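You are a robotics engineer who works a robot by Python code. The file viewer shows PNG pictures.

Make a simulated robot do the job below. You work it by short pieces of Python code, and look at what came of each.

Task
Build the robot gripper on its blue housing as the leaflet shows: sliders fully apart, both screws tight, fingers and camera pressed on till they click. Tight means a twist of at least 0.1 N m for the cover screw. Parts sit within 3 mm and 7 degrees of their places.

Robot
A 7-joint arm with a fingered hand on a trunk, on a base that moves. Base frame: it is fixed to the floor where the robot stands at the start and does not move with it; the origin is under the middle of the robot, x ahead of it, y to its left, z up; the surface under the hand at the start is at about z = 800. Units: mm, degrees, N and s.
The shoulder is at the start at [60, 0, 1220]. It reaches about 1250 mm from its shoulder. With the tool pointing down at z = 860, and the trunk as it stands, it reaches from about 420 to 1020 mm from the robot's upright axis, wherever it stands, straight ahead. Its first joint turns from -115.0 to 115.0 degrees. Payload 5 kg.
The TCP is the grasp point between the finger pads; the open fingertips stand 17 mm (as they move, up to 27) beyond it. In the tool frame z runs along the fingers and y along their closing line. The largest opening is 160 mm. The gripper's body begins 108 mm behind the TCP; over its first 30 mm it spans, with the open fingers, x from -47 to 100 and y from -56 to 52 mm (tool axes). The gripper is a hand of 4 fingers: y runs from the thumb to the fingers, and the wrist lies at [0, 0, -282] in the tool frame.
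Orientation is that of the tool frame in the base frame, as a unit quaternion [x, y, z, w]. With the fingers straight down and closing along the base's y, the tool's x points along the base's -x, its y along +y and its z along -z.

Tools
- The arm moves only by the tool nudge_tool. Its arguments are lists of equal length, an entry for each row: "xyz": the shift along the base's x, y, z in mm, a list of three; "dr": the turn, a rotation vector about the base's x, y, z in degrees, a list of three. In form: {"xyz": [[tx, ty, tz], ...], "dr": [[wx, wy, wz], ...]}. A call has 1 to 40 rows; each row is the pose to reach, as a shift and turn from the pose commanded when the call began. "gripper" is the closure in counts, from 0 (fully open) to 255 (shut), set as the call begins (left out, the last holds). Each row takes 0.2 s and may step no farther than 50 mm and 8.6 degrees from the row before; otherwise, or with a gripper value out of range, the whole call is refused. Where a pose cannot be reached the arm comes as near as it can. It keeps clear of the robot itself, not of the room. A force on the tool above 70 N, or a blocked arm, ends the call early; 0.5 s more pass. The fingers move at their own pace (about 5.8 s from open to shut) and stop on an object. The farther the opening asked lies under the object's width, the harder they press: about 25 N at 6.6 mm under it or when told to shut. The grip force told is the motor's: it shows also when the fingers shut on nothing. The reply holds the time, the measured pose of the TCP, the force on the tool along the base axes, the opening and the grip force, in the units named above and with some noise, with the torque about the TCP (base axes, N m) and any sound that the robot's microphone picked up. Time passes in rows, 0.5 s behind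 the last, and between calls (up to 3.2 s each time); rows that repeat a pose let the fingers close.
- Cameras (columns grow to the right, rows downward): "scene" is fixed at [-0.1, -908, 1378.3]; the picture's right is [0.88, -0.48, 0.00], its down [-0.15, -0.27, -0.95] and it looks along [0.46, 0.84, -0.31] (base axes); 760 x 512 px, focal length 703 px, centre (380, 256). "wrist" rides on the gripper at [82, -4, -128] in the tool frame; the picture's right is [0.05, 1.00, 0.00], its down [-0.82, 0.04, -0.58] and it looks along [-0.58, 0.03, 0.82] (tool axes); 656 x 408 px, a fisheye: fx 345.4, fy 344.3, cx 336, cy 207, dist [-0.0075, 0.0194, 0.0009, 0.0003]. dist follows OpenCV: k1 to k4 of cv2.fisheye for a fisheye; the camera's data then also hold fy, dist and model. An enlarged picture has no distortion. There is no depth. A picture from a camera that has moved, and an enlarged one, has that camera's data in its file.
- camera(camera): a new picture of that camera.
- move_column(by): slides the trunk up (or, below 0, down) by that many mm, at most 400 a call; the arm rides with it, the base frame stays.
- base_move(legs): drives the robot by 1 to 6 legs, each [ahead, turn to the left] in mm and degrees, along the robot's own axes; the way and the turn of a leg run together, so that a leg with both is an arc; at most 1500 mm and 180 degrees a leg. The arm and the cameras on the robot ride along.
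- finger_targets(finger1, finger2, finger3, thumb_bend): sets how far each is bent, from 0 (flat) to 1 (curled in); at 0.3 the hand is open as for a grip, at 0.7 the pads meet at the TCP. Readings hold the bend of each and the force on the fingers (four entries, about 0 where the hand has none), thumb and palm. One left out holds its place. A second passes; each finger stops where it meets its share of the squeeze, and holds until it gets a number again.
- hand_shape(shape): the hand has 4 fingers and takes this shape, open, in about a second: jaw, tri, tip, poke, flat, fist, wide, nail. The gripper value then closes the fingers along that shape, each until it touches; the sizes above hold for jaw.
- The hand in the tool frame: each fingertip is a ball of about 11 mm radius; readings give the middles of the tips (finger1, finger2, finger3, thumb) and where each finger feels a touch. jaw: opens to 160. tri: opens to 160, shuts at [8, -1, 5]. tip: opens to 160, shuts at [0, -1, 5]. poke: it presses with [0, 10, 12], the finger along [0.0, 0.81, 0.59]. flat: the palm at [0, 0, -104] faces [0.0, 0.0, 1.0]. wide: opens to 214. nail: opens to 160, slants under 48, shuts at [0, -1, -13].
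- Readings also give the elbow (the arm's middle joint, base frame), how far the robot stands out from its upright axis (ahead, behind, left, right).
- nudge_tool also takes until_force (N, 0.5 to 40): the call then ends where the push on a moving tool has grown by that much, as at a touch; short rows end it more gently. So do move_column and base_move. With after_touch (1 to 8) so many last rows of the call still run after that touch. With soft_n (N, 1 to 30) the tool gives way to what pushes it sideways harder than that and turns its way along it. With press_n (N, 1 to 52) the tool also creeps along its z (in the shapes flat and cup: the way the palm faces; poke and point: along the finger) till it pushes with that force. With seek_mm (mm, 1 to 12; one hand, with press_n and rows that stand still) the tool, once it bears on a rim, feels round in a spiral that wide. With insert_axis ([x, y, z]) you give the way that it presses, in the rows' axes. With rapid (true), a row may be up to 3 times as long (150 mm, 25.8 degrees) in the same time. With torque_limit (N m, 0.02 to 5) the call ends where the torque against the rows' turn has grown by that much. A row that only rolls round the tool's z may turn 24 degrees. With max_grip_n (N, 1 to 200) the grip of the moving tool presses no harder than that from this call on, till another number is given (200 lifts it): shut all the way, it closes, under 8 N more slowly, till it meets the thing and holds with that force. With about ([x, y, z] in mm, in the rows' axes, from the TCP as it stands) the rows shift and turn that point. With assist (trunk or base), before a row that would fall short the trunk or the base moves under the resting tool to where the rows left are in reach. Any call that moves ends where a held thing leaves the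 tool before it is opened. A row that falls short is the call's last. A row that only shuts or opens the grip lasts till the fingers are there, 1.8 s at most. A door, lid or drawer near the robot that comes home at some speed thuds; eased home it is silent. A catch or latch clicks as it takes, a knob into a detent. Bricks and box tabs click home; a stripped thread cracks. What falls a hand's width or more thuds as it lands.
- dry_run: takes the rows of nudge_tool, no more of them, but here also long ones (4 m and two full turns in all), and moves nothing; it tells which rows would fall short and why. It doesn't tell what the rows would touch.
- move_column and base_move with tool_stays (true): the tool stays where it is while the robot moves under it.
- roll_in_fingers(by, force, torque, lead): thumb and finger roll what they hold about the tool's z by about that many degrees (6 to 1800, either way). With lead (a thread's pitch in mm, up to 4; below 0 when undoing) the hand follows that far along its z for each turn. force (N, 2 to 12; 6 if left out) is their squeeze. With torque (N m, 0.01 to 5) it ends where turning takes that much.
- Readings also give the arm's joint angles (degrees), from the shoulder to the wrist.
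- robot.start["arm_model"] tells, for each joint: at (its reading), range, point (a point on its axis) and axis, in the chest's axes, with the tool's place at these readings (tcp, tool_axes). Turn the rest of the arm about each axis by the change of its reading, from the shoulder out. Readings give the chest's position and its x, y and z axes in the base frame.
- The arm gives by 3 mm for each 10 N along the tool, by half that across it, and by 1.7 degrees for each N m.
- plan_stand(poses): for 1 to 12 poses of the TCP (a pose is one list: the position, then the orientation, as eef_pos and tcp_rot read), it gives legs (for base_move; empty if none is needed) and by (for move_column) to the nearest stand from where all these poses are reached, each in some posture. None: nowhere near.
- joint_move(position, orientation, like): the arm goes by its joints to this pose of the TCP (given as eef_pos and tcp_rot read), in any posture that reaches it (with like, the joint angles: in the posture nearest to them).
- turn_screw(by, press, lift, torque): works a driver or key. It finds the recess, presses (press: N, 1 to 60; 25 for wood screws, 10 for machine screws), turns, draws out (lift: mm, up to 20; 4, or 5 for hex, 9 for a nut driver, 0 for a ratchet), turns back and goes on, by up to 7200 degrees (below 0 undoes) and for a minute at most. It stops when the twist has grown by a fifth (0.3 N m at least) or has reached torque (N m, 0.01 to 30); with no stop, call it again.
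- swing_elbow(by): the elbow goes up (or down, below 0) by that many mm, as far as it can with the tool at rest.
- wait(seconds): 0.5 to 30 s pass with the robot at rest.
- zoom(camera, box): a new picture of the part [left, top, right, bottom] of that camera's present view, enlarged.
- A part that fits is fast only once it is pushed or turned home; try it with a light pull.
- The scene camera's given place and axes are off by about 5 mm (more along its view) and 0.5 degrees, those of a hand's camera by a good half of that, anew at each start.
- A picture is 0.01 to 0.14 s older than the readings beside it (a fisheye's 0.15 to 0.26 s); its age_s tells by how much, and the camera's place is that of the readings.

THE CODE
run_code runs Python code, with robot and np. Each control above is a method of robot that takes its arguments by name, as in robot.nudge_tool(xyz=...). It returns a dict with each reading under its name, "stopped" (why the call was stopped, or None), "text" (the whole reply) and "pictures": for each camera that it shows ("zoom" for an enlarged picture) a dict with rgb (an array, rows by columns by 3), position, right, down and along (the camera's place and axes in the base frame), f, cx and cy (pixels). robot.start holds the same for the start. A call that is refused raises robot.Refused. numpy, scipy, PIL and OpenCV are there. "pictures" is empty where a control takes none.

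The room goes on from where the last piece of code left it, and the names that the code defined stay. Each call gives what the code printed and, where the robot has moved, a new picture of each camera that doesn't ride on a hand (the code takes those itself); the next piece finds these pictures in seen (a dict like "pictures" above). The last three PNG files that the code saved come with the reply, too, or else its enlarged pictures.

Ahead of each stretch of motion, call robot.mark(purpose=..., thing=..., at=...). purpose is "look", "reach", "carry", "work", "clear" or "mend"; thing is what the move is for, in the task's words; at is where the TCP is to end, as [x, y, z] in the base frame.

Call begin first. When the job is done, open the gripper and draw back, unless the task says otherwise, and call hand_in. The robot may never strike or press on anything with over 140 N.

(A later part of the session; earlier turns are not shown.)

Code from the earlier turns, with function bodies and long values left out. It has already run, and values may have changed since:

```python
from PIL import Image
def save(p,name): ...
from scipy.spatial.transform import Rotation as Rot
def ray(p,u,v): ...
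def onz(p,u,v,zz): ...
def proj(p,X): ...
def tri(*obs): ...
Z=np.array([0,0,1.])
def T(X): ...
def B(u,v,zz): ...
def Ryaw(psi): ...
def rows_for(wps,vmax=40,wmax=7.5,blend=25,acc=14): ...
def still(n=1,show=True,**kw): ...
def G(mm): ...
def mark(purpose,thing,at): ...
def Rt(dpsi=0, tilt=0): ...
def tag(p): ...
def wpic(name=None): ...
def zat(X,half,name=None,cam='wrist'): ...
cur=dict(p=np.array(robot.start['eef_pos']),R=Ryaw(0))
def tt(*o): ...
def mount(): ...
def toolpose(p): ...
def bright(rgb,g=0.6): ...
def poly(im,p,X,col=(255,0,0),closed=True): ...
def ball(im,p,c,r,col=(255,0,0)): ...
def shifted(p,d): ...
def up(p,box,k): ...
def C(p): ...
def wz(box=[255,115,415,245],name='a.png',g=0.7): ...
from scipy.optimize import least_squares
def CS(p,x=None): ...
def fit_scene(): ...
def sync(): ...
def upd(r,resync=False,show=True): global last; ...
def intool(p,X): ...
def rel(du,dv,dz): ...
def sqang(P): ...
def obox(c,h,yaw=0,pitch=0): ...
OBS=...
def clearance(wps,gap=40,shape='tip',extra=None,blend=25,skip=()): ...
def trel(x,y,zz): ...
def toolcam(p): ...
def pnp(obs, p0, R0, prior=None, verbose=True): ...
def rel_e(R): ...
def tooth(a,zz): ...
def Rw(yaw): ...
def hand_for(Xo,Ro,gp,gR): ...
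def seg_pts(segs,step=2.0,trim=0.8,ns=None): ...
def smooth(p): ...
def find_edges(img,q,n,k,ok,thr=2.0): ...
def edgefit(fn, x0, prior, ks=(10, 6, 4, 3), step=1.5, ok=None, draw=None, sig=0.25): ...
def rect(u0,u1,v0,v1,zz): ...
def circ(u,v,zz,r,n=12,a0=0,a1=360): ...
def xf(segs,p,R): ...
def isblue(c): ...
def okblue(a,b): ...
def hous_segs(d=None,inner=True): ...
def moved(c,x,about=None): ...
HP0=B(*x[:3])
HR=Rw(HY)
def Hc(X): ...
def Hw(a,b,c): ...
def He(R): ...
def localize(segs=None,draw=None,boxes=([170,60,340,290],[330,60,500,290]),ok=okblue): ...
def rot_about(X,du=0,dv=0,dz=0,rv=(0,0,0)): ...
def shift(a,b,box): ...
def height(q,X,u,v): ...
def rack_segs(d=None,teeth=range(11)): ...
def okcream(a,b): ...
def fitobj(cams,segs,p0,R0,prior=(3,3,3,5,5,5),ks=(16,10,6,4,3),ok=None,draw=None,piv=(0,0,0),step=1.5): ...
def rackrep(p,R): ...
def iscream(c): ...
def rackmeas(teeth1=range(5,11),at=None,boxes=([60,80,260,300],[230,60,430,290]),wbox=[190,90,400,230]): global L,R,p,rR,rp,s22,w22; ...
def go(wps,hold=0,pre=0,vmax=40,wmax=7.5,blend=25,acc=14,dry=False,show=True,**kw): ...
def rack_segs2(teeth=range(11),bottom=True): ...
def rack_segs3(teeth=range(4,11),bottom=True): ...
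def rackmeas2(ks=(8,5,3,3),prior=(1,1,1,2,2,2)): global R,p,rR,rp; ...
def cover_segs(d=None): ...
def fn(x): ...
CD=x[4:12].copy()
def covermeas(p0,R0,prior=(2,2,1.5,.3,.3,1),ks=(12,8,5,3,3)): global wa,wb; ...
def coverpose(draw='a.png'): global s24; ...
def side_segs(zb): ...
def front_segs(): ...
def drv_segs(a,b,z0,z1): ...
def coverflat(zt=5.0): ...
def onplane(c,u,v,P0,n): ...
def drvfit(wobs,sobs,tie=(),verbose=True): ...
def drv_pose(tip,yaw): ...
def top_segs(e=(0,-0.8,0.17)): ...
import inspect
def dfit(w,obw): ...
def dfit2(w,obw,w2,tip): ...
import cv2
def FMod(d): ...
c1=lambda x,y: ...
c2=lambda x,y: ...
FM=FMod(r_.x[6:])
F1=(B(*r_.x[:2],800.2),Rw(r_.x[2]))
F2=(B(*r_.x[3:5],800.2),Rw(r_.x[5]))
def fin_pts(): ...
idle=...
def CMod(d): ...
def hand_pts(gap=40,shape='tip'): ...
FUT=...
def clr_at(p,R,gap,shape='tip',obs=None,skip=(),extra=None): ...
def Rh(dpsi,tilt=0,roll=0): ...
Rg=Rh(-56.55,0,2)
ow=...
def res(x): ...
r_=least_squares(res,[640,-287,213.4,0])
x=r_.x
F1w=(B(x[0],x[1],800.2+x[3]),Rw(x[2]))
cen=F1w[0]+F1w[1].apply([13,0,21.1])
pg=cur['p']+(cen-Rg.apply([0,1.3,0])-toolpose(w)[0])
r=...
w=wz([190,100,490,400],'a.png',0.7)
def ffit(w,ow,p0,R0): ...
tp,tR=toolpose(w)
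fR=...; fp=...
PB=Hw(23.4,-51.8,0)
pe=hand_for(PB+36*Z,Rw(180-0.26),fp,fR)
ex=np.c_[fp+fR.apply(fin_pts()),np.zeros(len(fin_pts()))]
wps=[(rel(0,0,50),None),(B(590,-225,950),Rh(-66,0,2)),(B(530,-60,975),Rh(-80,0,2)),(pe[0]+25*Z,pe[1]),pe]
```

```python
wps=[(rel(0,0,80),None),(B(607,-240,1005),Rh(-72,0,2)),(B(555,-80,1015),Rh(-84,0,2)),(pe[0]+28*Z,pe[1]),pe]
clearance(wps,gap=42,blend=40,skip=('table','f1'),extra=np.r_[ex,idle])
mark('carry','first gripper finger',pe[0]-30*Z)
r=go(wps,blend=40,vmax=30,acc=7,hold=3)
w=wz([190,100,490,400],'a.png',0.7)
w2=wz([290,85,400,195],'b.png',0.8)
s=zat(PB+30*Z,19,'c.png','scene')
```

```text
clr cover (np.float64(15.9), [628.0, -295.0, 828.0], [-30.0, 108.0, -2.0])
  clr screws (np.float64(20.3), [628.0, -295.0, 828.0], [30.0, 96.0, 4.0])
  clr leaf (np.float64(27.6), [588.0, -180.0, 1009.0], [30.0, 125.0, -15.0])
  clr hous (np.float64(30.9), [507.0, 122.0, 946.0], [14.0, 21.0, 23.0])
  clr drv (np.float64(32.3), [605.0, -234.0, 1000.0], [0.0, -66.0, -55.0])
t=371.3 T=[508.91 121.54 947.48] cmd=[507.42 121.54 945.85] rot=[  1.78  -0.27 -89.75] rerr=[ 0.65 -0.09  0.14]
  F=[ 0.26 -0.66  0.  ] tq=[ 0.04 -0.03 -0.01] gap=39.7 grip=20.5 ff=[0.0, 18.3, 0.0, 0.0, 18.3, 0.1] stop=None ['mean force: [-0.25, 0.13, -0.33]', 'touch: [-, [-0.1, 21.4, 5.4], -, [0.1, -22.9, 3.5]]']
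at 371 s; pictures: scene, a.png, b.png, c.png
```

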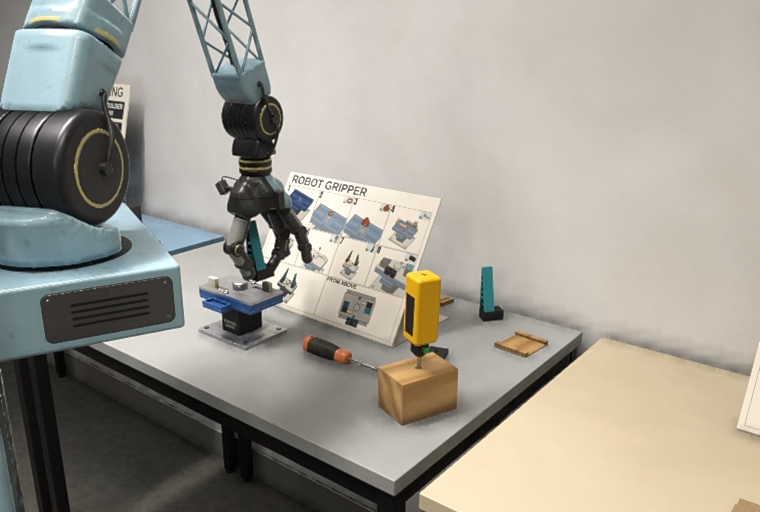

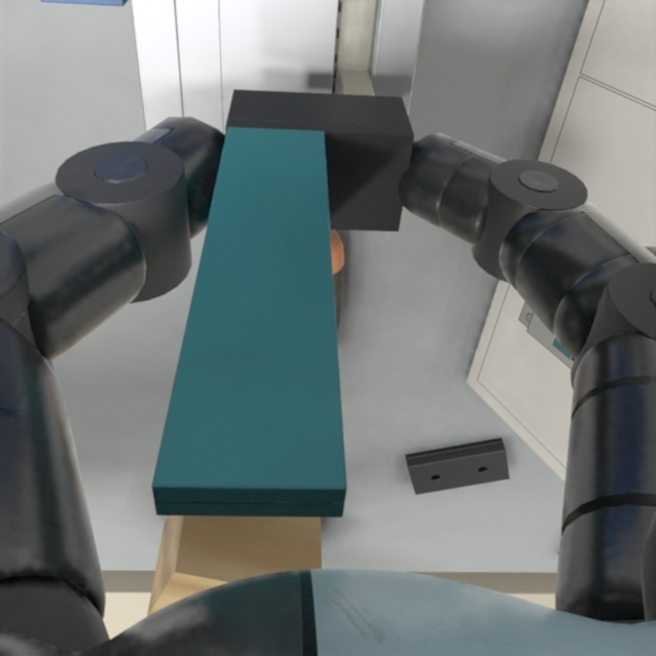

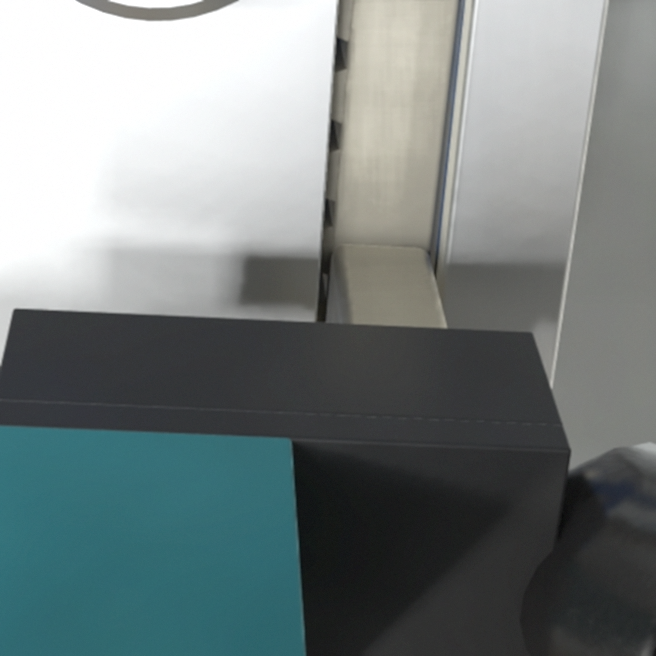

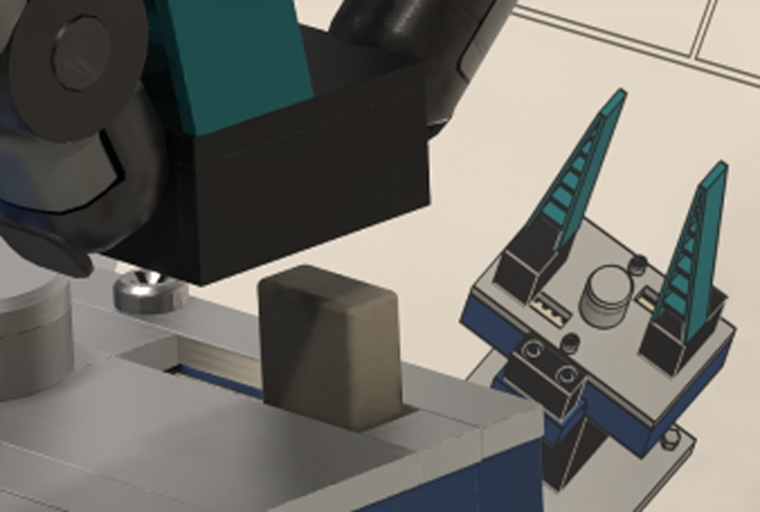

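```python
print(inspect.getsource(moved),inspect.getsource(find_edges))
def post_segs(u,v,z0=5,z1=22.2,a=5,b=10):
    return rect(u-a,u+a,v-b,v+b,z1)+[((u+i*a,v+j*b,z0),(u+i*a,v+j*b,z1)) for i in (-1,1) for j in (-1,1)]
wa=tag(robot.zoom(camera='wrist',box=[230,0,410,150])['pictures']['zoom']); tp,tR=toolpose(wa)
im=bright(wa['rgb'],1.0)
for a,b in xf(top_segs()+front_segs()+post_segs(23.4,-51.8,0)+post_segs(-23.1,51.7,0)+circ(35.4,0,9.4,4)+circ(-35.4,0,9.4,4),HP0,HR): poly(im,C(wa),np.linspace(a,b,4),(255,0,0),False)
Image.fromarray(np.hstack([wa['rgb'],im])).save('a.png')
im=bright(s['rgb'],0.7)
for a,b in xf(top_segs()+post_segs(23.4,-51.8),HP0,HR): poly(im,CS(s),np.linspace(a,b,4),(255,0,0),False)
for k in ('Bo0','So0','So1','Bo1','RSo'):
    q=proj(CS(s),tp+tR.apply(fp+fR.apply(FM[k]))); print(k,q); cv2.circle(im,(int(round(q[0])),int(round(q[1]))),2,(0,255,0),-1)
Image.fromarray(im).resize((1520,1024),Image.BICUBIC).save('b.png')
```

```text
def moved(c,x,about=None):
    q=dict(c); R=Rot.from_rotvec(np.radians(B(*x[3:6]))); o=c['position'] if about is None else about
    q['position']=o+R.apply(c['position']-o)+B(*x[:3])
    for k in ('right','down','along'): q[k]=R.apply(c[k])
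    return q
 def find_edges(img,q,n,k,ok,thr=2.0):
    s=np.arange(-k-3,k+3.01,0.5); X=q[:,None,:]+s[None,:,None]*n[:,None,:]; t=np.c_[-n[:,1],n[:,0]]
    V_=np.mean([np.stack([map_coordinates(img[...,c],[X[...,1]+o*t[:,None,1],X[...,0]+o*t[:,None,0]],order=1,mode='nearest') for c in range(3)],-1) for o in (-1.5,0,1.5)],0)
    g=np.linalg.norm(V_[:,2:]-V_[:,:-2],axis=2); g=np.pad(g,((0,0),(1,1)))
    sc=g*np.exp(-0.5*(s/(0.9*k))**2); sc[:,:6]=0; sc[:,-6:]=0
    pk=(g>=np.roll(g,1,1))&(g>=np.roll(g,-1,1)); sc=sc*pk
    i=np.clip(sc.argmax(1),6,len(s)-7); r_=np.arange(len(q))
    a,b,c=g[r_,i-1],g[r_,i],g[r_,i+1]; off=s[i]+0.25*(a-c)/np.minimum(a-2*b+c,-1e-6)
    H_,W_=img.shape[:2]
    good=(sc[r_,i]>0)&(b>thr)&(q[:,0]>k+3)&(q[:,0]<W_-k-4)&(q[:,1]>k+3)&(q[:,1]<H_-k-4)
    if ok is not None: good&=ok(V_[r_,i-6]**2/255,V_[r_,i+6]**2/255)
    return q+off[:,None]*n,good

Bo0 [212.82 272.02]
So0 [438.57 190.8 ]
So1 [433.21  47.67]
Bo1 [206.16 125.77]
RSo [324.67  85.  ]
at 371 s; pictures: a.png, b.png
```

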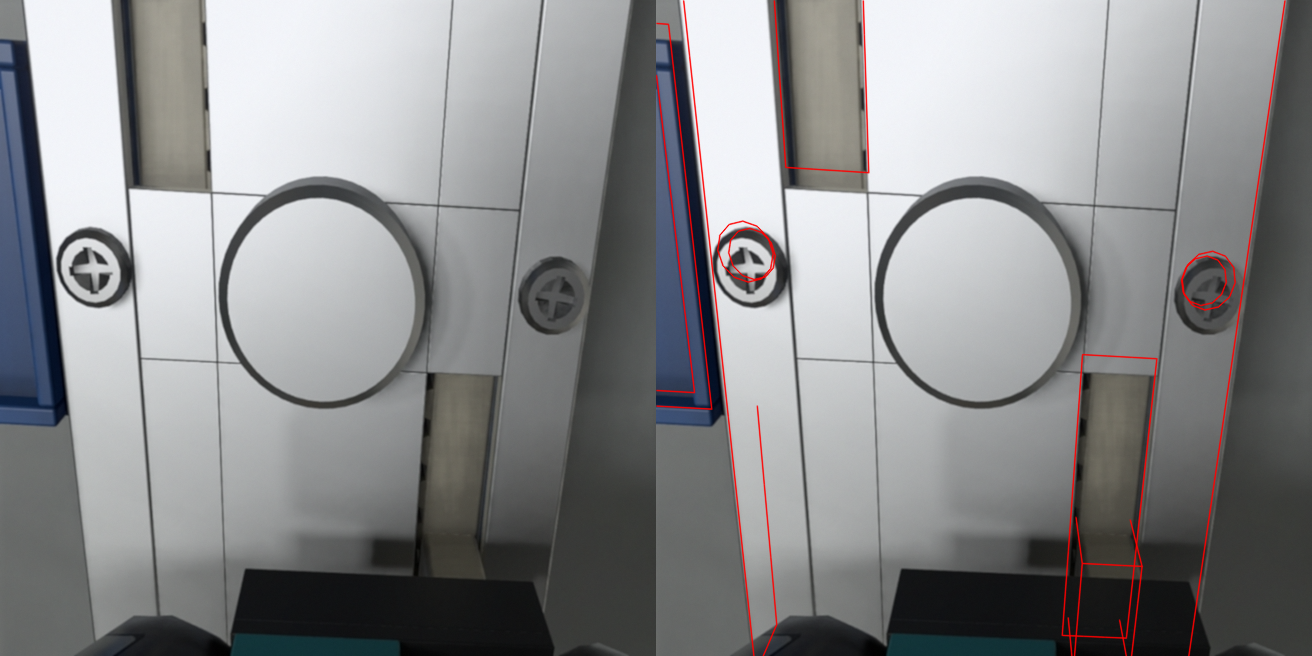

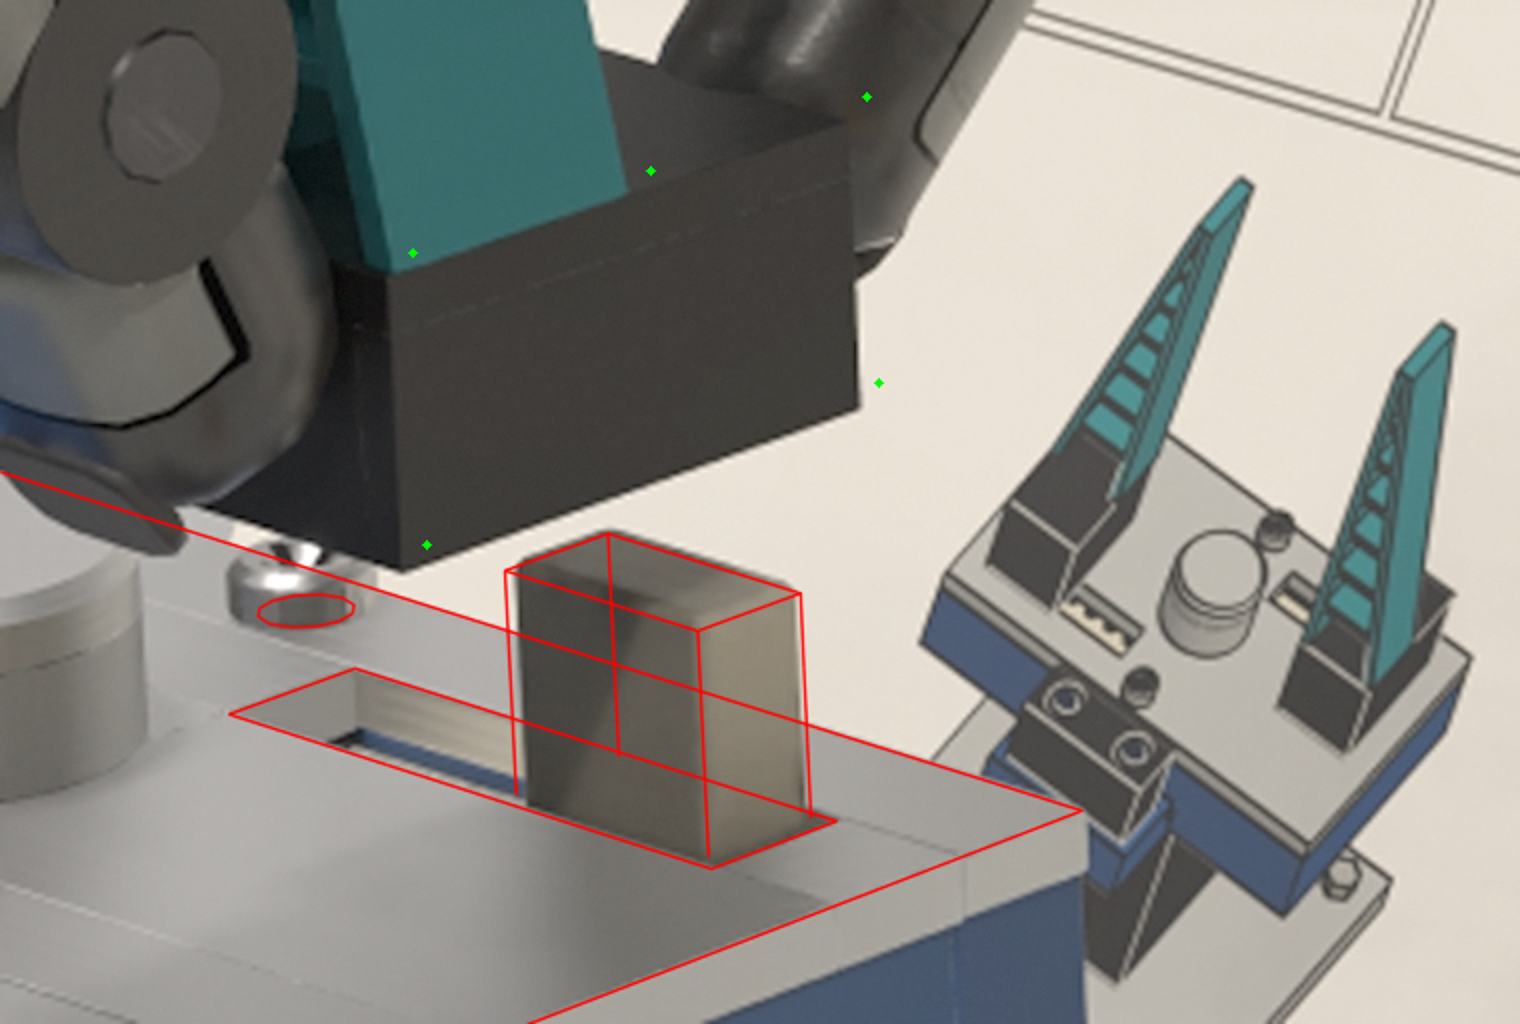

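```python
print(CD)
a_,b_,ho_,hr_,x0_,x1_,y0_,y1_=CD
cv=lambda x,y: Rot.from_euler('z',0.17,degrees=True).apply([x,y,0])+np.array([0,-0.8,4.8])
xa,xb=sorted([abs(x0_),abs(x1_)]); ya=min(abs(y0_),abs(y1_))
HM={'sf':(-35.4,0,9.3),'sb':(35.4,0,9.3),'fo':cv(-xb,ya),'fi':cv(-xa,ya),'bi':cv(xa,-ya),'bo':cv(xb,-ya)}
def jfit(wobs,sobs,fp,fR,MM=None):
    MM=FM if MM is None else MM
    tp,tR=toolpose(wobs[0][0])
    def pose(x): return tp+B(*x[:3]),Rot.from_rotvec(np.radians(B(*x[3:6])))*tR
    def res(x):
        o=[]; p,R=pose(x)
        for w_,ob_ in wobs:
            tc=toolcam(w_)
            for k,uv in ob_.items(): o+=list((proj(tc,R.inv().apply(Hw(*(HM[k] if isinstance(k,str) else k))-p))-uv)/1.5)
        for s_,ob_ in sobs:
            for k,uv in ob_.items(): o+=list((proj(CS(s_),p+R.apply(fp+fR.apply(MM[k])))-uv)/2)
        return np.r_[o,x[:3]/2,x[3:]/0.3]
    r=least_squares(res,np.zeros(6)); p,R=pose(r.x); X=p+R.apply(fp); Ro=HR.inv()*R*fR
    print('e',r.x,'res',np.round(r.fun,1)); print('origin Hc',Hc(X),'axis',Ro.apply(Z)*57.3,'yaw',np.degrees(np.arctan2(*Ro.apply([1,0,0])[1::-1])))
    return X,R*fR
Xo,Ro=jfit([(wa,{'sf':(93,270),'sb':(555,298),'fo':(129,187),'fi':(211,192),'bi':(427,373),'bo':(499,376)})],[(s,{'Bo0':(201,286),'So0':(430,204),'So1':(424,64),'RSo':(313,95)})],fp,fR)
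```

```text
[41.78 74.87 35.43  3.45 17.   29.29 12.   62.61]
e [-0.15  2.06 -2.29  0.26  0.16 -0.11] res [-2.4  0.5 -1.1  0.5  0.4 -0.3  1.1 -0.3  0.  -0.7  1.7 -0.1  0.2 -0.7 -1.2  0.  -0.5 -1.4  0.7  1.6 -0.1  1.  -1.1  0.9  0.5 -0.4]
origin Hc [ 24.7  -49.37  35.33] axis [ 0.07 -0.91 57.29] yaw -179.96914150950812
at 371 s; pictures: none, as the robot has not moved
```

```python
r=go([(rel(-1.3,-2.7,-11),None)],hold=3,vmax=6,acc=3)
wa=tag(robot.zoom(camera='wrist',box=[230,0,410,150])['pictures']['zoom']); save(wa,'a.png')
s=zat(PB+30*Z,19,None,'scene'); Image.fromarray(bright(s['rgb'],0.7)).save('b.png')
```

```text
t=372.6 T=[506.18 118.92 934.25] cmd=[506.12 118.84 934.85] rot=[  1.93  -0.38 -89.89] rerr=[ 0.68 -0.25  0.  ]
  F=[0.38 0.38 0.8 ] tq=[ 0.02 -0.01  0.  ] gap=39.6 grip=19.9 ff=[0.0, 18.1, 0.0, 0.0, 18.1, 0.0] stop=None ['mean force: [0.2, 0.24, -0.73]', 'touch: [-, [0.6, 21.1, 5.1], -, [0.0, -23.1, 4.2]]']
at 373 s; pictures: scene, a.png, b.png
```

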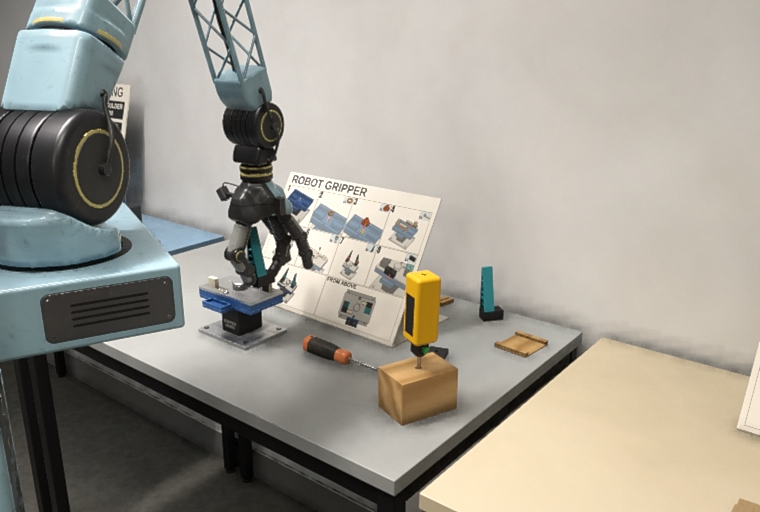

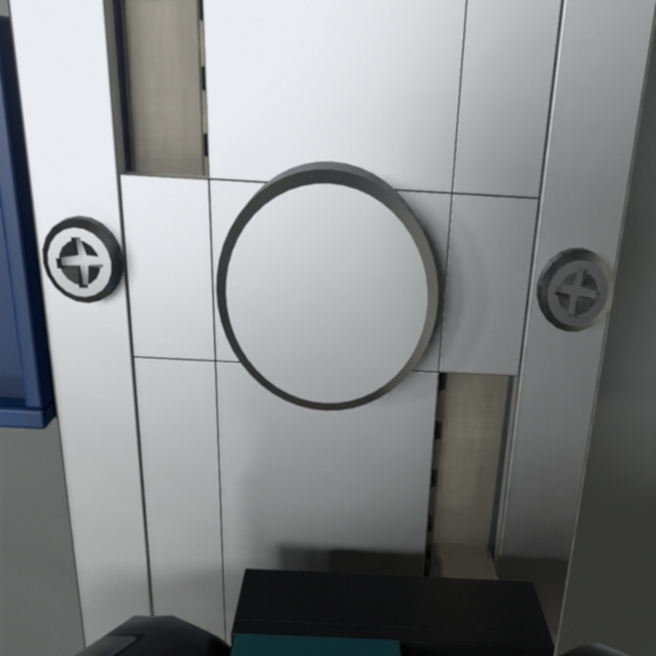

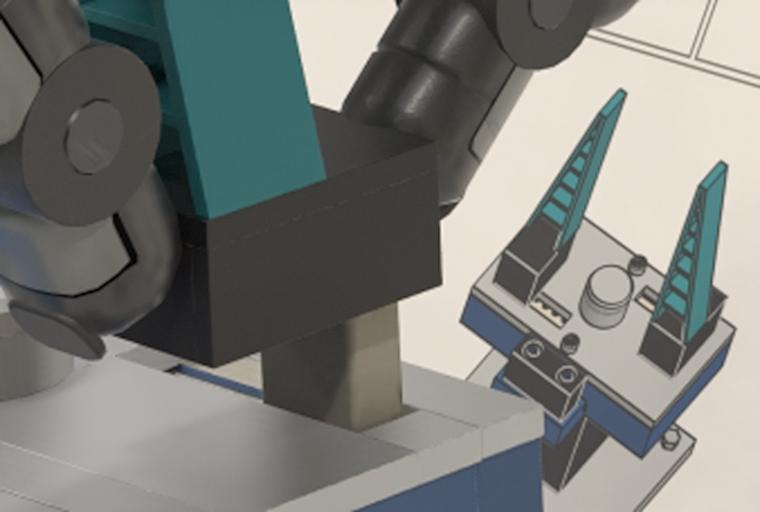

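```python
Xo,Ro=jfit([(wa,{'sf':(82,262),'sb':(577,293),'fo':(120,173),'fi':(209,179),'bi':(440,372),'bo':(517,375)})],[(s,{'Bo0':(213,367),'So0':(442,285),'So1':(435,143),'RSo':(326,178)})],fp,fR)
h=Hc(Xo); du,dv=23.35-h[0],-52.1-h[1]; print(du,dv)
mark('work','first gripper finger',rel(du,dv,5-h[2]))
z0=cur['p'][2]-h[2]
r=go([(rel(du,dv,-1),None),(rel(du,dv,4-h[2]),None)],hold=1,vmax=3,acc=2,blend=0.3,until_force=4)
print('bottom at',cur['p'][2]-z0)
w=wz([190,100,490,400],'a.png',0.7)
s=zat(PB+30*Z,19,None,'scene'); Image.fromarray(bright(s['rgb'],0.7)).save('b.png')
```

```text
e [ 1.48  2.02 -0.39  0.24  0.34  0.05] res [-2.4  0.5 -1.3 -0.1  1.  -0.6  1.  -0.9 -0.6 -0.5  1.   0.3 -0.1 -0.1 -1.8 -0.3 -0.5 -0.5 -0.3  1.   0.7  1.  -0.2  0.8  1.1  0.2]
origin Hc [ 23.62 -52.03  24.  ] axis [ 0.09 -0.92 57.29] yaw -179.95656442138608
-0.2675674444410383 -0.06826826088081361
t=375.0 T=[505.19 119.89 917.03] cmd=[505.19 119.89 917.03] rot=[  1.77  -0.33 -89.95] rerr=[0. 0. 0.]
  F=[0.14 0.59 0.  ] tq=[ 0.01 -0.01 -0.02] gap=39.6 grip=19.6 ff=[0.1, 18.3, 0.0, 0.0, 18.1, 0.1] stop=stopped in row 9: the force on the tool changed by as much as was asked; the commanded pose now lies on the row's line, as far along as the tool got ['touch: [-, [-0.3, 21.8, 4.8], -, [-0.1, -23.1, 4.1]]', 'heard: snap']
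bottom at 6.188349601941923
at 375 s; pictures: scene, a.png, b.png
```

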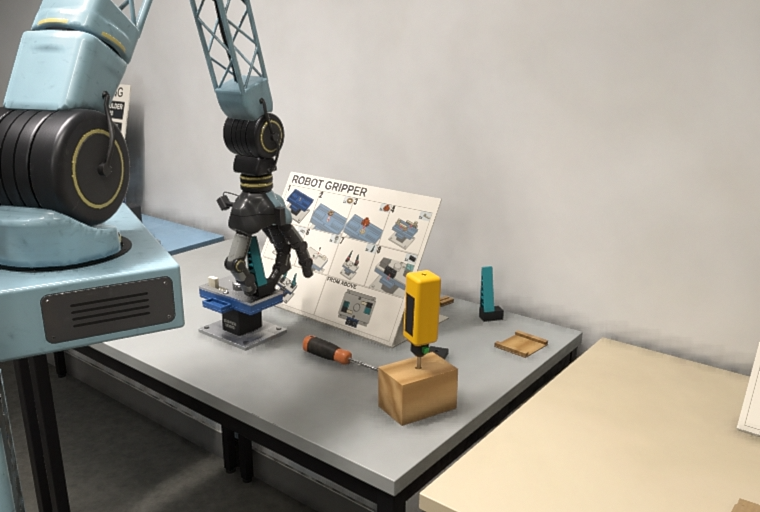

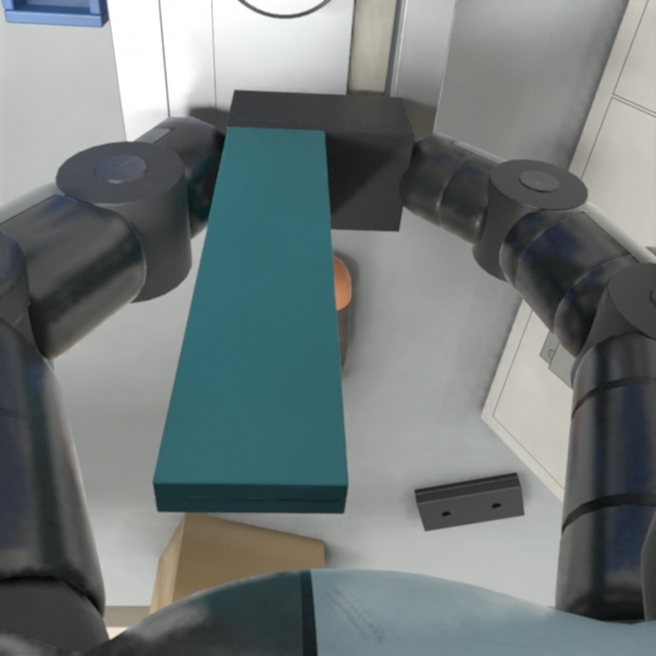

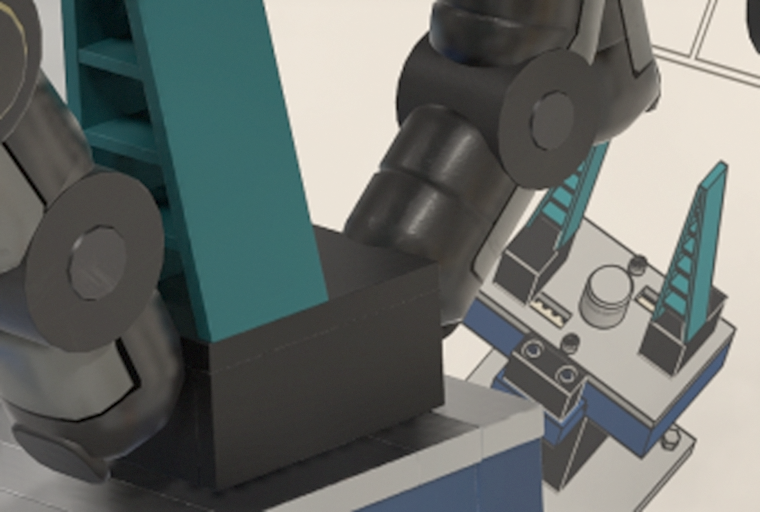

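```python
p_home=cur['p'].copy(); s_a=s
r=go([(rel(0,0,-3),None)],hold=1,vmax=2,acc=2)
s_b=zat(PB+30*Z,19,None,'scene')
r=go([(p_home+1.5*Z,None)],hold=2,vmax=2,acc=2)
s_c=zat(PB+30*Z,19,None,'scene'); Image.fromarray(bright(s_c['rgb'],0.7)).save('b.png')
print(shift(s_a,s_b,(190,290,340,370)),shift(s_a,s_c,(190,290,340,370)))
```

```text
t=375.7 T=[505.25 119.91 916.52] cmd=[505.85 118.77 914.03] rot=[  1.8   -0.34 -89.96] rerr=[ 0.62 -0.15 -0.07]
  F=[-0.2  -1.22  4.9 ] tq=[-0.    0.02  0.  ] gap=39.6 grip=20.1 ff=[0.1, 18.3, 0.0, 0.0, 19.2, 0.0] stop=None ['touch: [-, [0.3, 21.1, 4.5], -, [0.0, -23.8, 3.5]]']
t=376.8 T=[507.74 119.39 917.37] cmd=[505.85 118.77 918.53] rot=[  1.89  -0.36 -89.88] rerr=[ 0.67 -0.22  0.01]
  F=[ 0.75  0.22 -1.4 ] tq=[-0.01  0.01  0.  ] gap=39.4 grip=19.9 ff=[0.0, 17.9, 0.1, 0.0, 17.9, 0.0] stop=None ['mean force: [-0.44, -0.11, -1.43]', 'touch: [-, [0.3, 21.1, 5.9], -, [-0.3, -22.5, 4.1]]']
(array([0.08, 0.56], dtype=float32), 0.9963476061820984) (array([ 4.84, -8.44], dtype=float32), 0.9952327609062195)
at 377 s; pictures: scene, b.png
```

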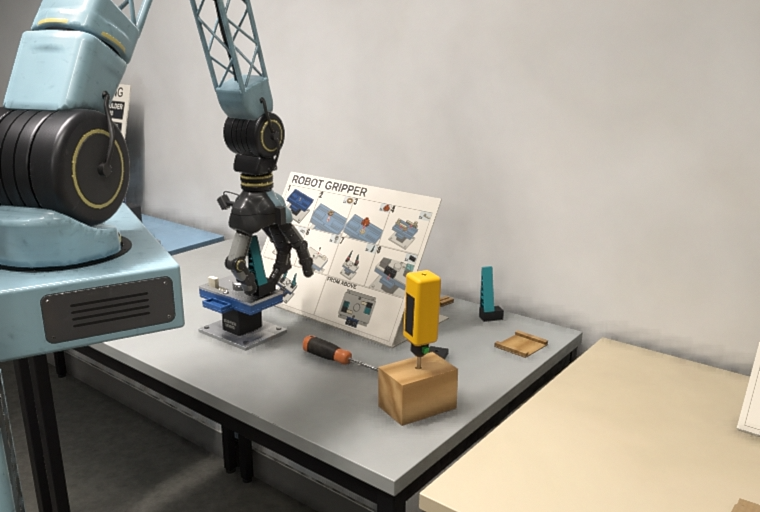

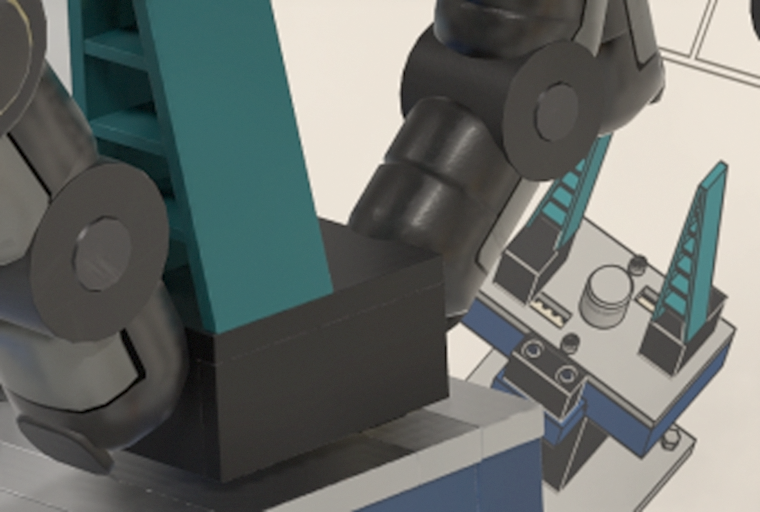

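```python
r=go([(rel(0,0,1.6),None)],hold=3,vmax=2,acc=2)
s_d=zat(PB+30*Z,19,None,'scene'); Image.fromarray(bright(s_d['rgb'],0.7)).save('b.png')
print(shift(s_a,s_d,(190,290,340,370)))
```

```text
t=377.7 T=[505.68 118.84 919.94] cmd=[505.85 118.77 920.13] rot=[  1.81  -0.36 -89.83] rerr=[ 0.61 -0.17  0.06]
  F=[ 0.46  1.33 -7.2 ] tq=[ 0.    0.   -0.01] gap=38.9 grip=20.1 ff=[0.0, 17.8, 0.0, 0.0, 16.8, 0.0] stop=None ['mean force: [0.27, 1.3, -6.22]', 'touch: [-, [-0.3, 22.3, 6.3], -, [0.4, -21.7, 4.1]]']
(array([  6.66, -10.13], dtype=float32), 0.9941868185997009)
at 378 s; pictures: scene, b.png
```

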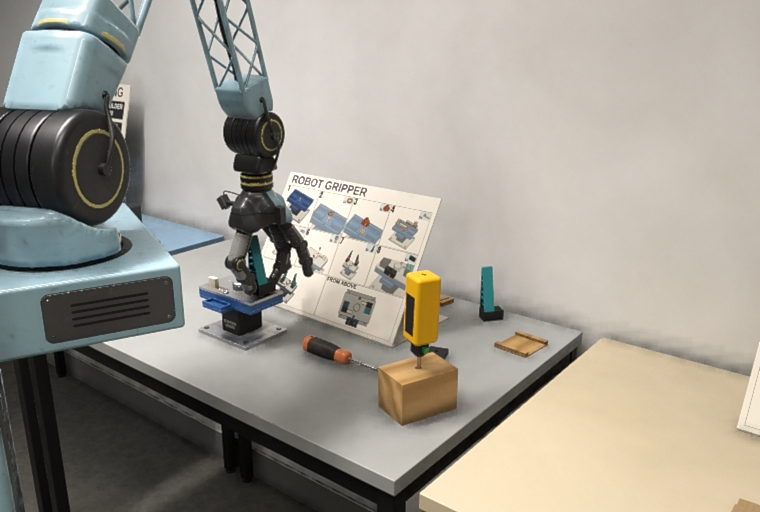

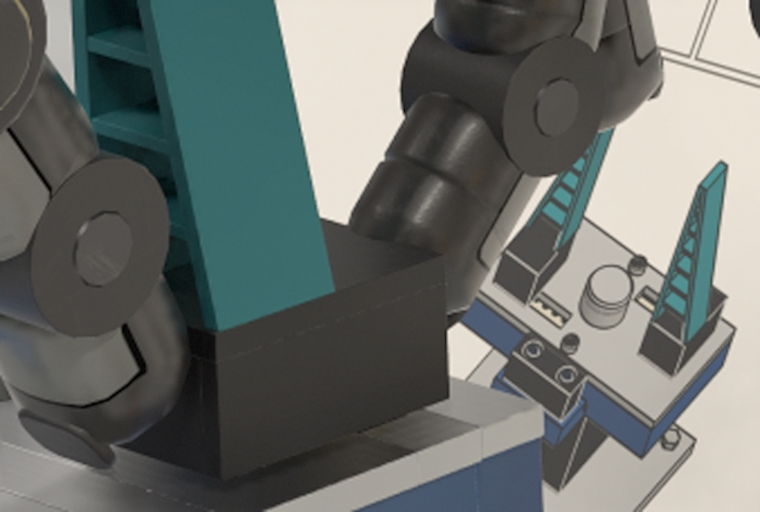

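```python
for k in FUT:
    if k.startswith('bladeB') or k=='baseB': OBS[k]=FUT[k]
OBS.pop('f1',None)
Rg=Rh(52.2,13,2); cen=F2[0]+F2[1].apply([13,0,16.6]); pg=cen-Rg.apply([0,1.0,4.7]); print(T(pg))
print(clr_at(pg,Rg,56,skip=('table',),extra=idle)[:5])
sv=dict(cur); cur['p']=p_home.copy()
wps=[(rel(0,0,135),None),(B(545,-90,1075),Rh(-55,3,2)),(B(690,-290,1030),Rh(5,8,2)),(B(820,-265,960),Rh(44,13,2)),(pg+125*Z,Rg),(pg+75*Z,Rg)]
clearance(wps,gap=58,blend=40,skip=('table','baseB'))
go(wps,blend=40,vmax=40,acc=10,dry=True)
cur.update(sv)
sw=zat(B(900,-230,830),60,'a.png','scene')
im=sw['rgb'].copy(); poly(im,CS(sw),np.array([B(942,-500,800),B(942,100,800)]),(255,0,0),False); poly(im,CS(sw),np.array([B(920,-500,800),B(920,100,800)]),(0,255,0),False); Image.fromarray(im).save('a.png')
```

```text
[ 866.24 -183.46  821.34]
[(4.3, 'f2', [0.0, 39.0, 6.0]), (9.9, 'wall', [0.0, -68.0, -55.0]), (11.5, 'foot', [-30.0, 96.0, 4.0]), (41.6, 'g1', [-30.0, 125.0, -15.0]), (70.9, 'cover', [0.0, -41.0, 4.0])]
  clr f2 (np.float64(5.2), [866.0, -184.0, 914.0], [0.0, 40.0, 6.0])
  clr bladeB_lo (np.float64(8.1), [506.0, 119.0, 959.0], [0.0, -42.0, 4.0])
  clr bladeB_mid (np.float64(8.1), [506.0, 119.0, 983.0], [0.0, -42.0, 4.0])
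  clr bladeB_hi (np.float64(8.4), [506.0, 119.0, 983.0], [0.0, -42.0, 4.0])
  clr wall (np.float64(9.7), [866.0, -184.0, 902.0], [0.0, -68.0, -55.0])
29 every row is in reach
fingertips at the last pose, as now bent (base frame): [[772.0, 169.0, 893.0], [842.0, 182.0, 895.0], [786.0, 226.0, 906.0], [901.0, 167.0, 895.0]]
at 378 s; pictures: scene, a.png
```

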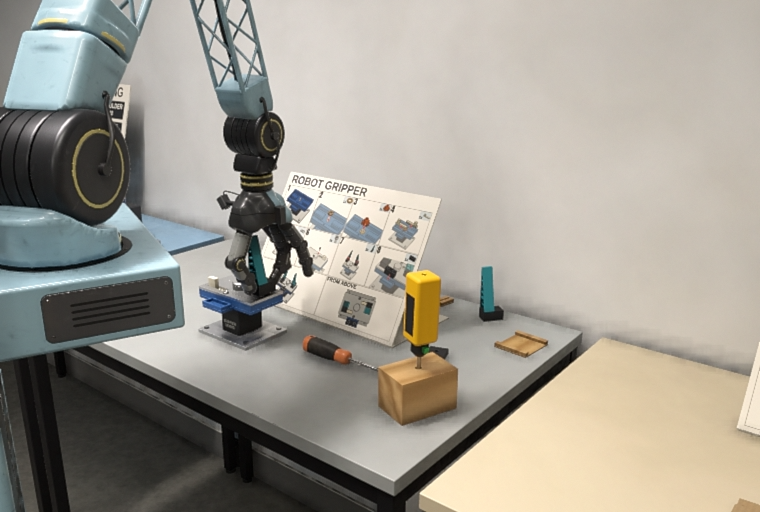

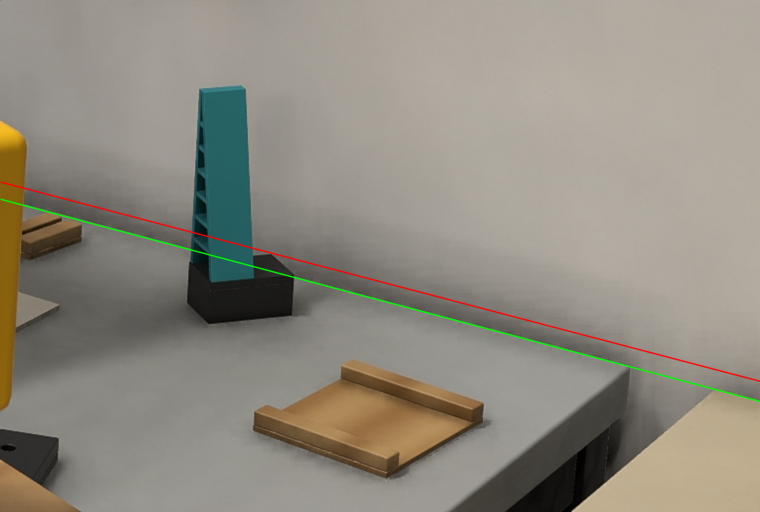

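```python
mark('clear','first gripper finger',p_home+135*Z)
r=go([(p_home-0.3*Z,None)],vmax=4,acc=4,show=False)
r=still(1,gripper=G(60),max_grip_n=200)
s=zat(Hw(0,-20,50),45,'b.png','scene')
mark('reach','second gripper finger',pg)
wps=[(rel(0,0,140),None),(B(545,-90,1075),Rh(-55,3,2)),(B(690,-290,1030),Rh(5,8,2)),(B(815,-265,965),Rh(44,13,2)),(pg+B(-14,-16,126),Rg)]
clearance(wps,gap=60,blend=35,skip=('table','baseB','bladeB_lo','bladeB_mid'))
r=go(wps,blend=35,vmax=40,acc=10,hold=3)
w0=wpic('a.png')
w=wz([215,30,465,280],'c.png',0.7)
for k in FM: print(k,proj(C(w),F2[0]+F2[1].apply(FM[k])))
```

```text
t=379.8 T=[507.12 119.48 917.74] cmd=[505.85 118.77 916.73] rot=[  1.8   -0.46 -89.76] rerr=[ 0.54 -0.23  0.13]
  F=[-0.74  1.08  0.1 ] tq=[-0.03  0.    0.01] gap=59.8 grip=0.0 ff=[0.1, 0.0, 0.1, 0.0, 0.0, 0.1] stop=None ['mean force: [0.09, 0.11, -0.1]']
  clr bladeB_hi (np.float64(9.4), [506.0, 119.0, 982.0], [0.0, -43.0, 4.0])
  clr hous (np.float64(11.0), [506.0, 119.0, 923.0], [0.0, -43.0, 4.0])
  clr leaf (np.float64(20.1), [838.0, -225.0, 954.0], [-30.0, 125.0, -15.0])
  clr f2 (np.float64(23.3), [852.0, -199.0, 947.0], [0.0, -43.0, 4.0])
  clr wall (np.float64(23.5), [852.0, -199.0, 947.0], [0.0, -68.0, -55.0])
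t=386.1 T=[ 854.99 -196.97  946.25] cmd=[ 852.24 -199.46  947.34] rot=[  7.48 -10.47  52.44] rerr=[-0.58  0.47  0.24]
  F=[ 0.6  -0.37  0.3 ] tq=[-0.01 -0.01  0.05] gap=59.8 grip=0.1 ff=[0.0, 0.0, 0.0, 0.0, 0.0, 0.0] stop=None ['mean force: [0.17, -0.21, 0.24]']
Bi0 [363.42 201.94]
Bo0 [372.26 123.96]
Bi1 [367.55 234.78]
Bo1 [377.27 154.83]
Si0 [239.94 196.34]
So0 [239.02 117.11]
Si1 [237.14 229.2 ]
So1 [235.93 147.9 ]
TBi [389.41 422.14]
TBo [392.53 404.78]
TSi [304.   419.72]
TSo [305.19 402.2 ]
RSo [304.74 151.28]
RBo [375.83 154.76]
RSi [300.6  231.92]
at 386 s; pictures: scene, b.png, a.png, c.png
```

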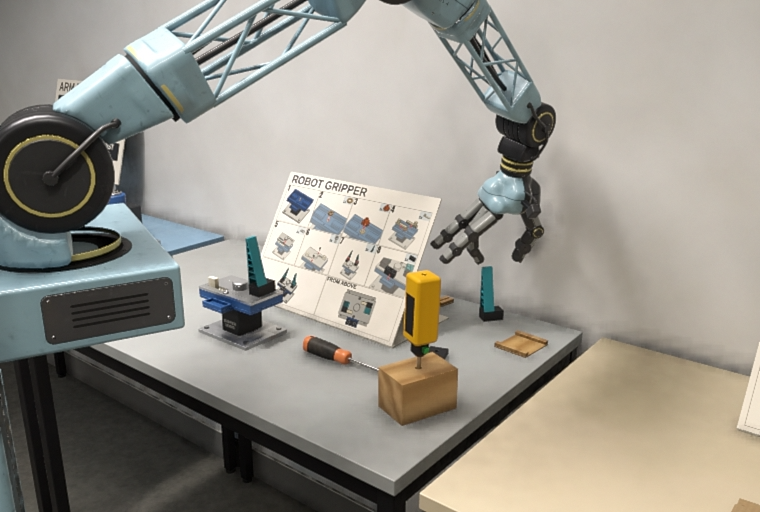

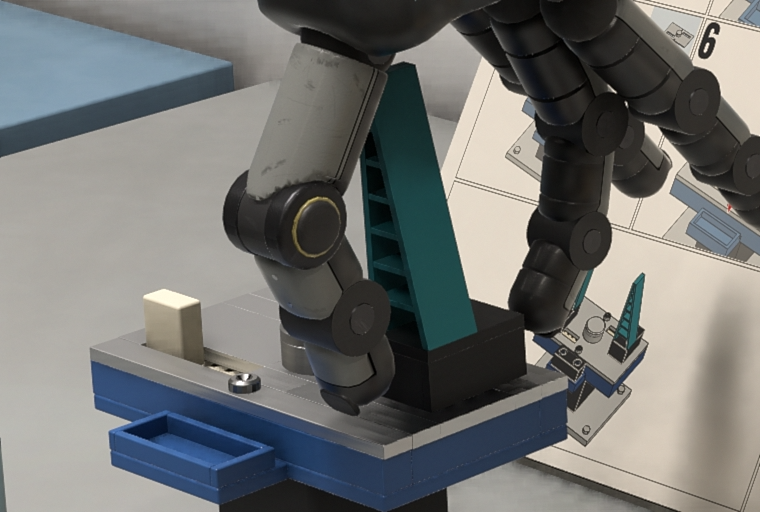

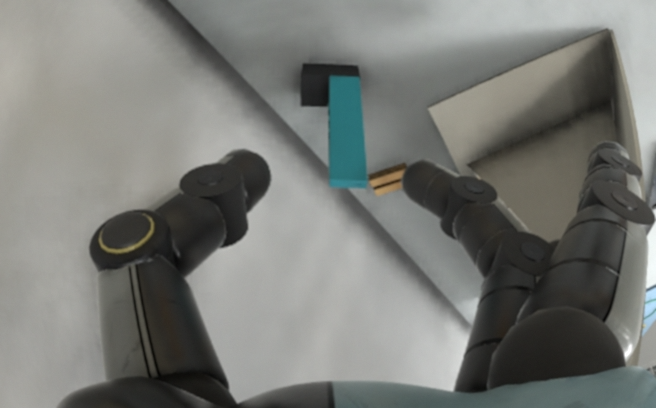

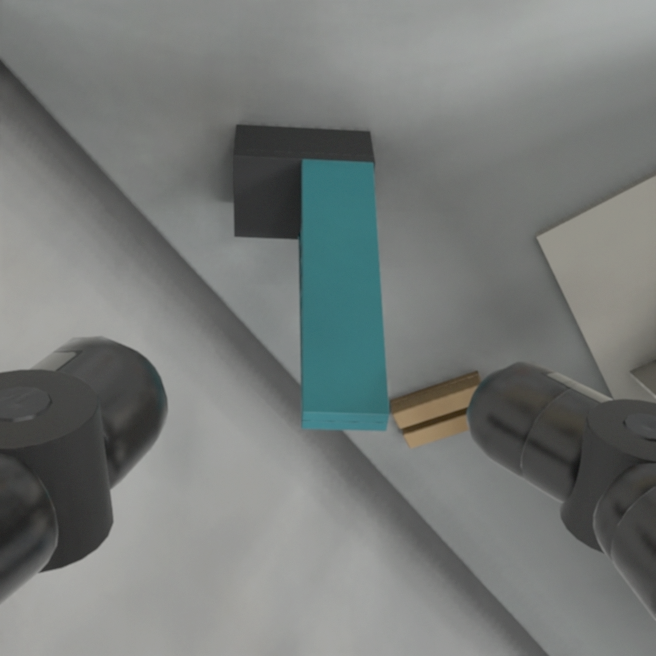

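```python
ow={'So0':(237,124.5),'Bo0':(370,131.5),'So1':(233.5,155.5),'Bo1':(375,162.5),'Si1':(234.5,236.5),'TBi':(386,430),'TBo':(389,414),'TSi':(301.5,428.5),'TSo':(302.5,411.5),'RSo':(303,159)}
def res(x):
    P=B(x[0],x[1],800.2+x[3]); R=Rw(x[2])
    return np.r_[np.ravel([proj(C(w),P+R.apply(FM[k]))-np.array(ow[k]) for k in ow]),x[3]/1.0]
r_=least_squares(res,[876,-190,142.2,0]); print(r_.x,np.abs(r_.fun).max())
x=r_.x; F2w=(B(x[0],x[1],800.2+x[3]),Rw(x[2])); cen=F2w[0]+F2w[1].apply([13,0,16.8])
Rg=Rh(x[2]-90-0.24,13,2); pg=cur['p']+(cen-Rg.apply([0,0.3,4.7])-toolpose(w)[0]); print(T(pg))
r=go([(pg+112*Z,Rg),(pg,Rg)],hold=2,vmax=20,acc=6,blend=8,gripper=G(55))
w=wz([190,100,490,400],'a.png',0.7)
s=zat(B(868,-181,852),40,'b.png','scene')
```

```text
[ 877.96 -188.69  142.15    1.05] 1.0523325198552702
[ 864.66 -184.33  823.71]
t=388.6 T=[ 866.84 -182.58  823.43] cmd=[ 864.66 -184.33  823.71] rot=[  7.61 -10.31  51.93] rerr=[-0.5   0.71  0.05]
  F=[0.74 0.45 0.  ] tq=[0.   0.   0.03] gap=55.3 grip=0.1 ff=[0.0, 0.0, 0.0, 0.0, 0.0, 0.0] stop=None ['mean force: [0.25, 0.13, 0.22]']
at 389 s; pictures: scene, a.png, b.png
```

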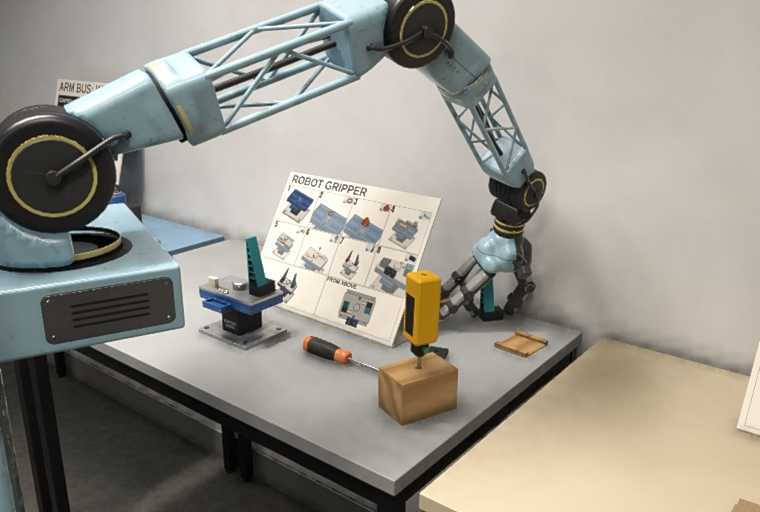

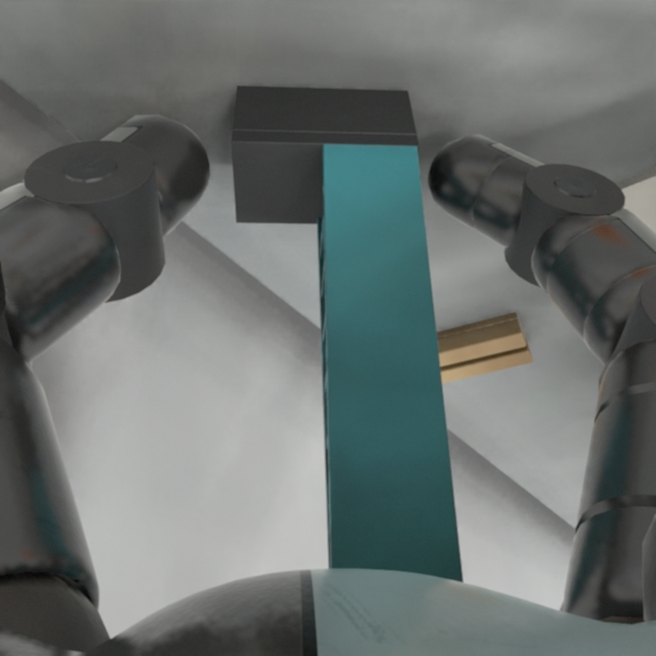

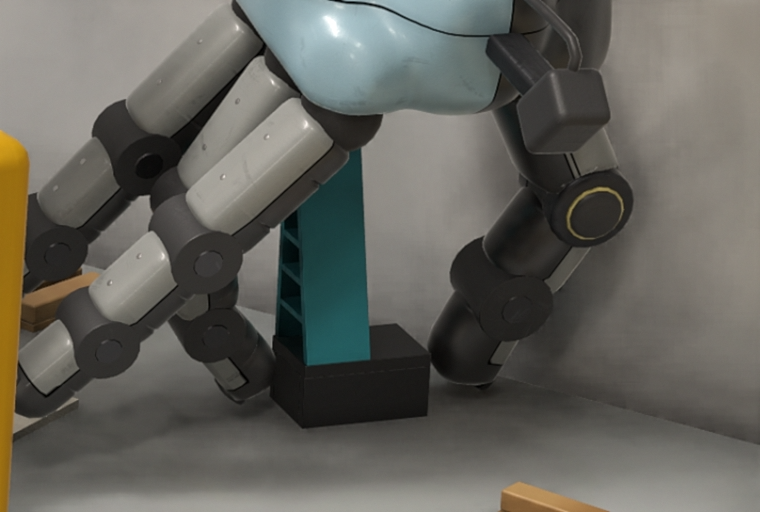

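```python
ow={'So0':(237.5,85.5),'Bo0':(410,91),'So1':(232,140.5),'Bo1':(418.5,145),'Si1':(236,221.5),'RSo':(324,143.5)}
r_=least_squares(res,[876,-190,142.2,0]); print(r_.x,np.abs(r_.fun).max())
x=r_.x; F2w=(B(x[0],x[1],800.2+x[3]),Rw(x[2])); tp,tR=toolpose(w)
for q in ([0,21,5.6],[0,-22,4]): print(F2w[1].inv().apply(tp+tR.apply(q)-F2w[0]))
```

```text
[ 876.92 -188.23  141.85    0.7 ] 2.081474933336665
[32.62  0.8  17.87]
[-10.41   0.73  17.77]
at 389 s; pictures: none, as the robot has not moved
```

```python
r=go([(rel(-0.5,1.0,-1.0),None)],hold=5,vmax=3,acc=3,gripper=255,max_grip_n=20)
if r['grasp_force']<18: r=still(2)
w=wz([190,100,490,400],'a.png',0.7)
s=zat(B(868,-181,852),40,'b.png','scene')
```

```text
t=390.3 T=[ 867.42 -182.04  823.11] cmd=[ 864.16 -183.33  822.71] rot=[  7.52 -10.47  51.95] rerr=[-0.5   0.53  0.05]
  F=[-0.39 -0.92  0.3 ] tq=[0.   0.   0.01] gap=40.2 grip=20.1 ff=[0.1, 17.9, 0.1, 0.0, 17.9, 0.1] stop=None ['mean force: [0.2, 0.07, 0.19]', 'touch: [-, [0.6, 22.4, 4.8], -, [0.5, -21.3, 3.1]]']
at 390 s; pictures: scene, a.png, b.png
```

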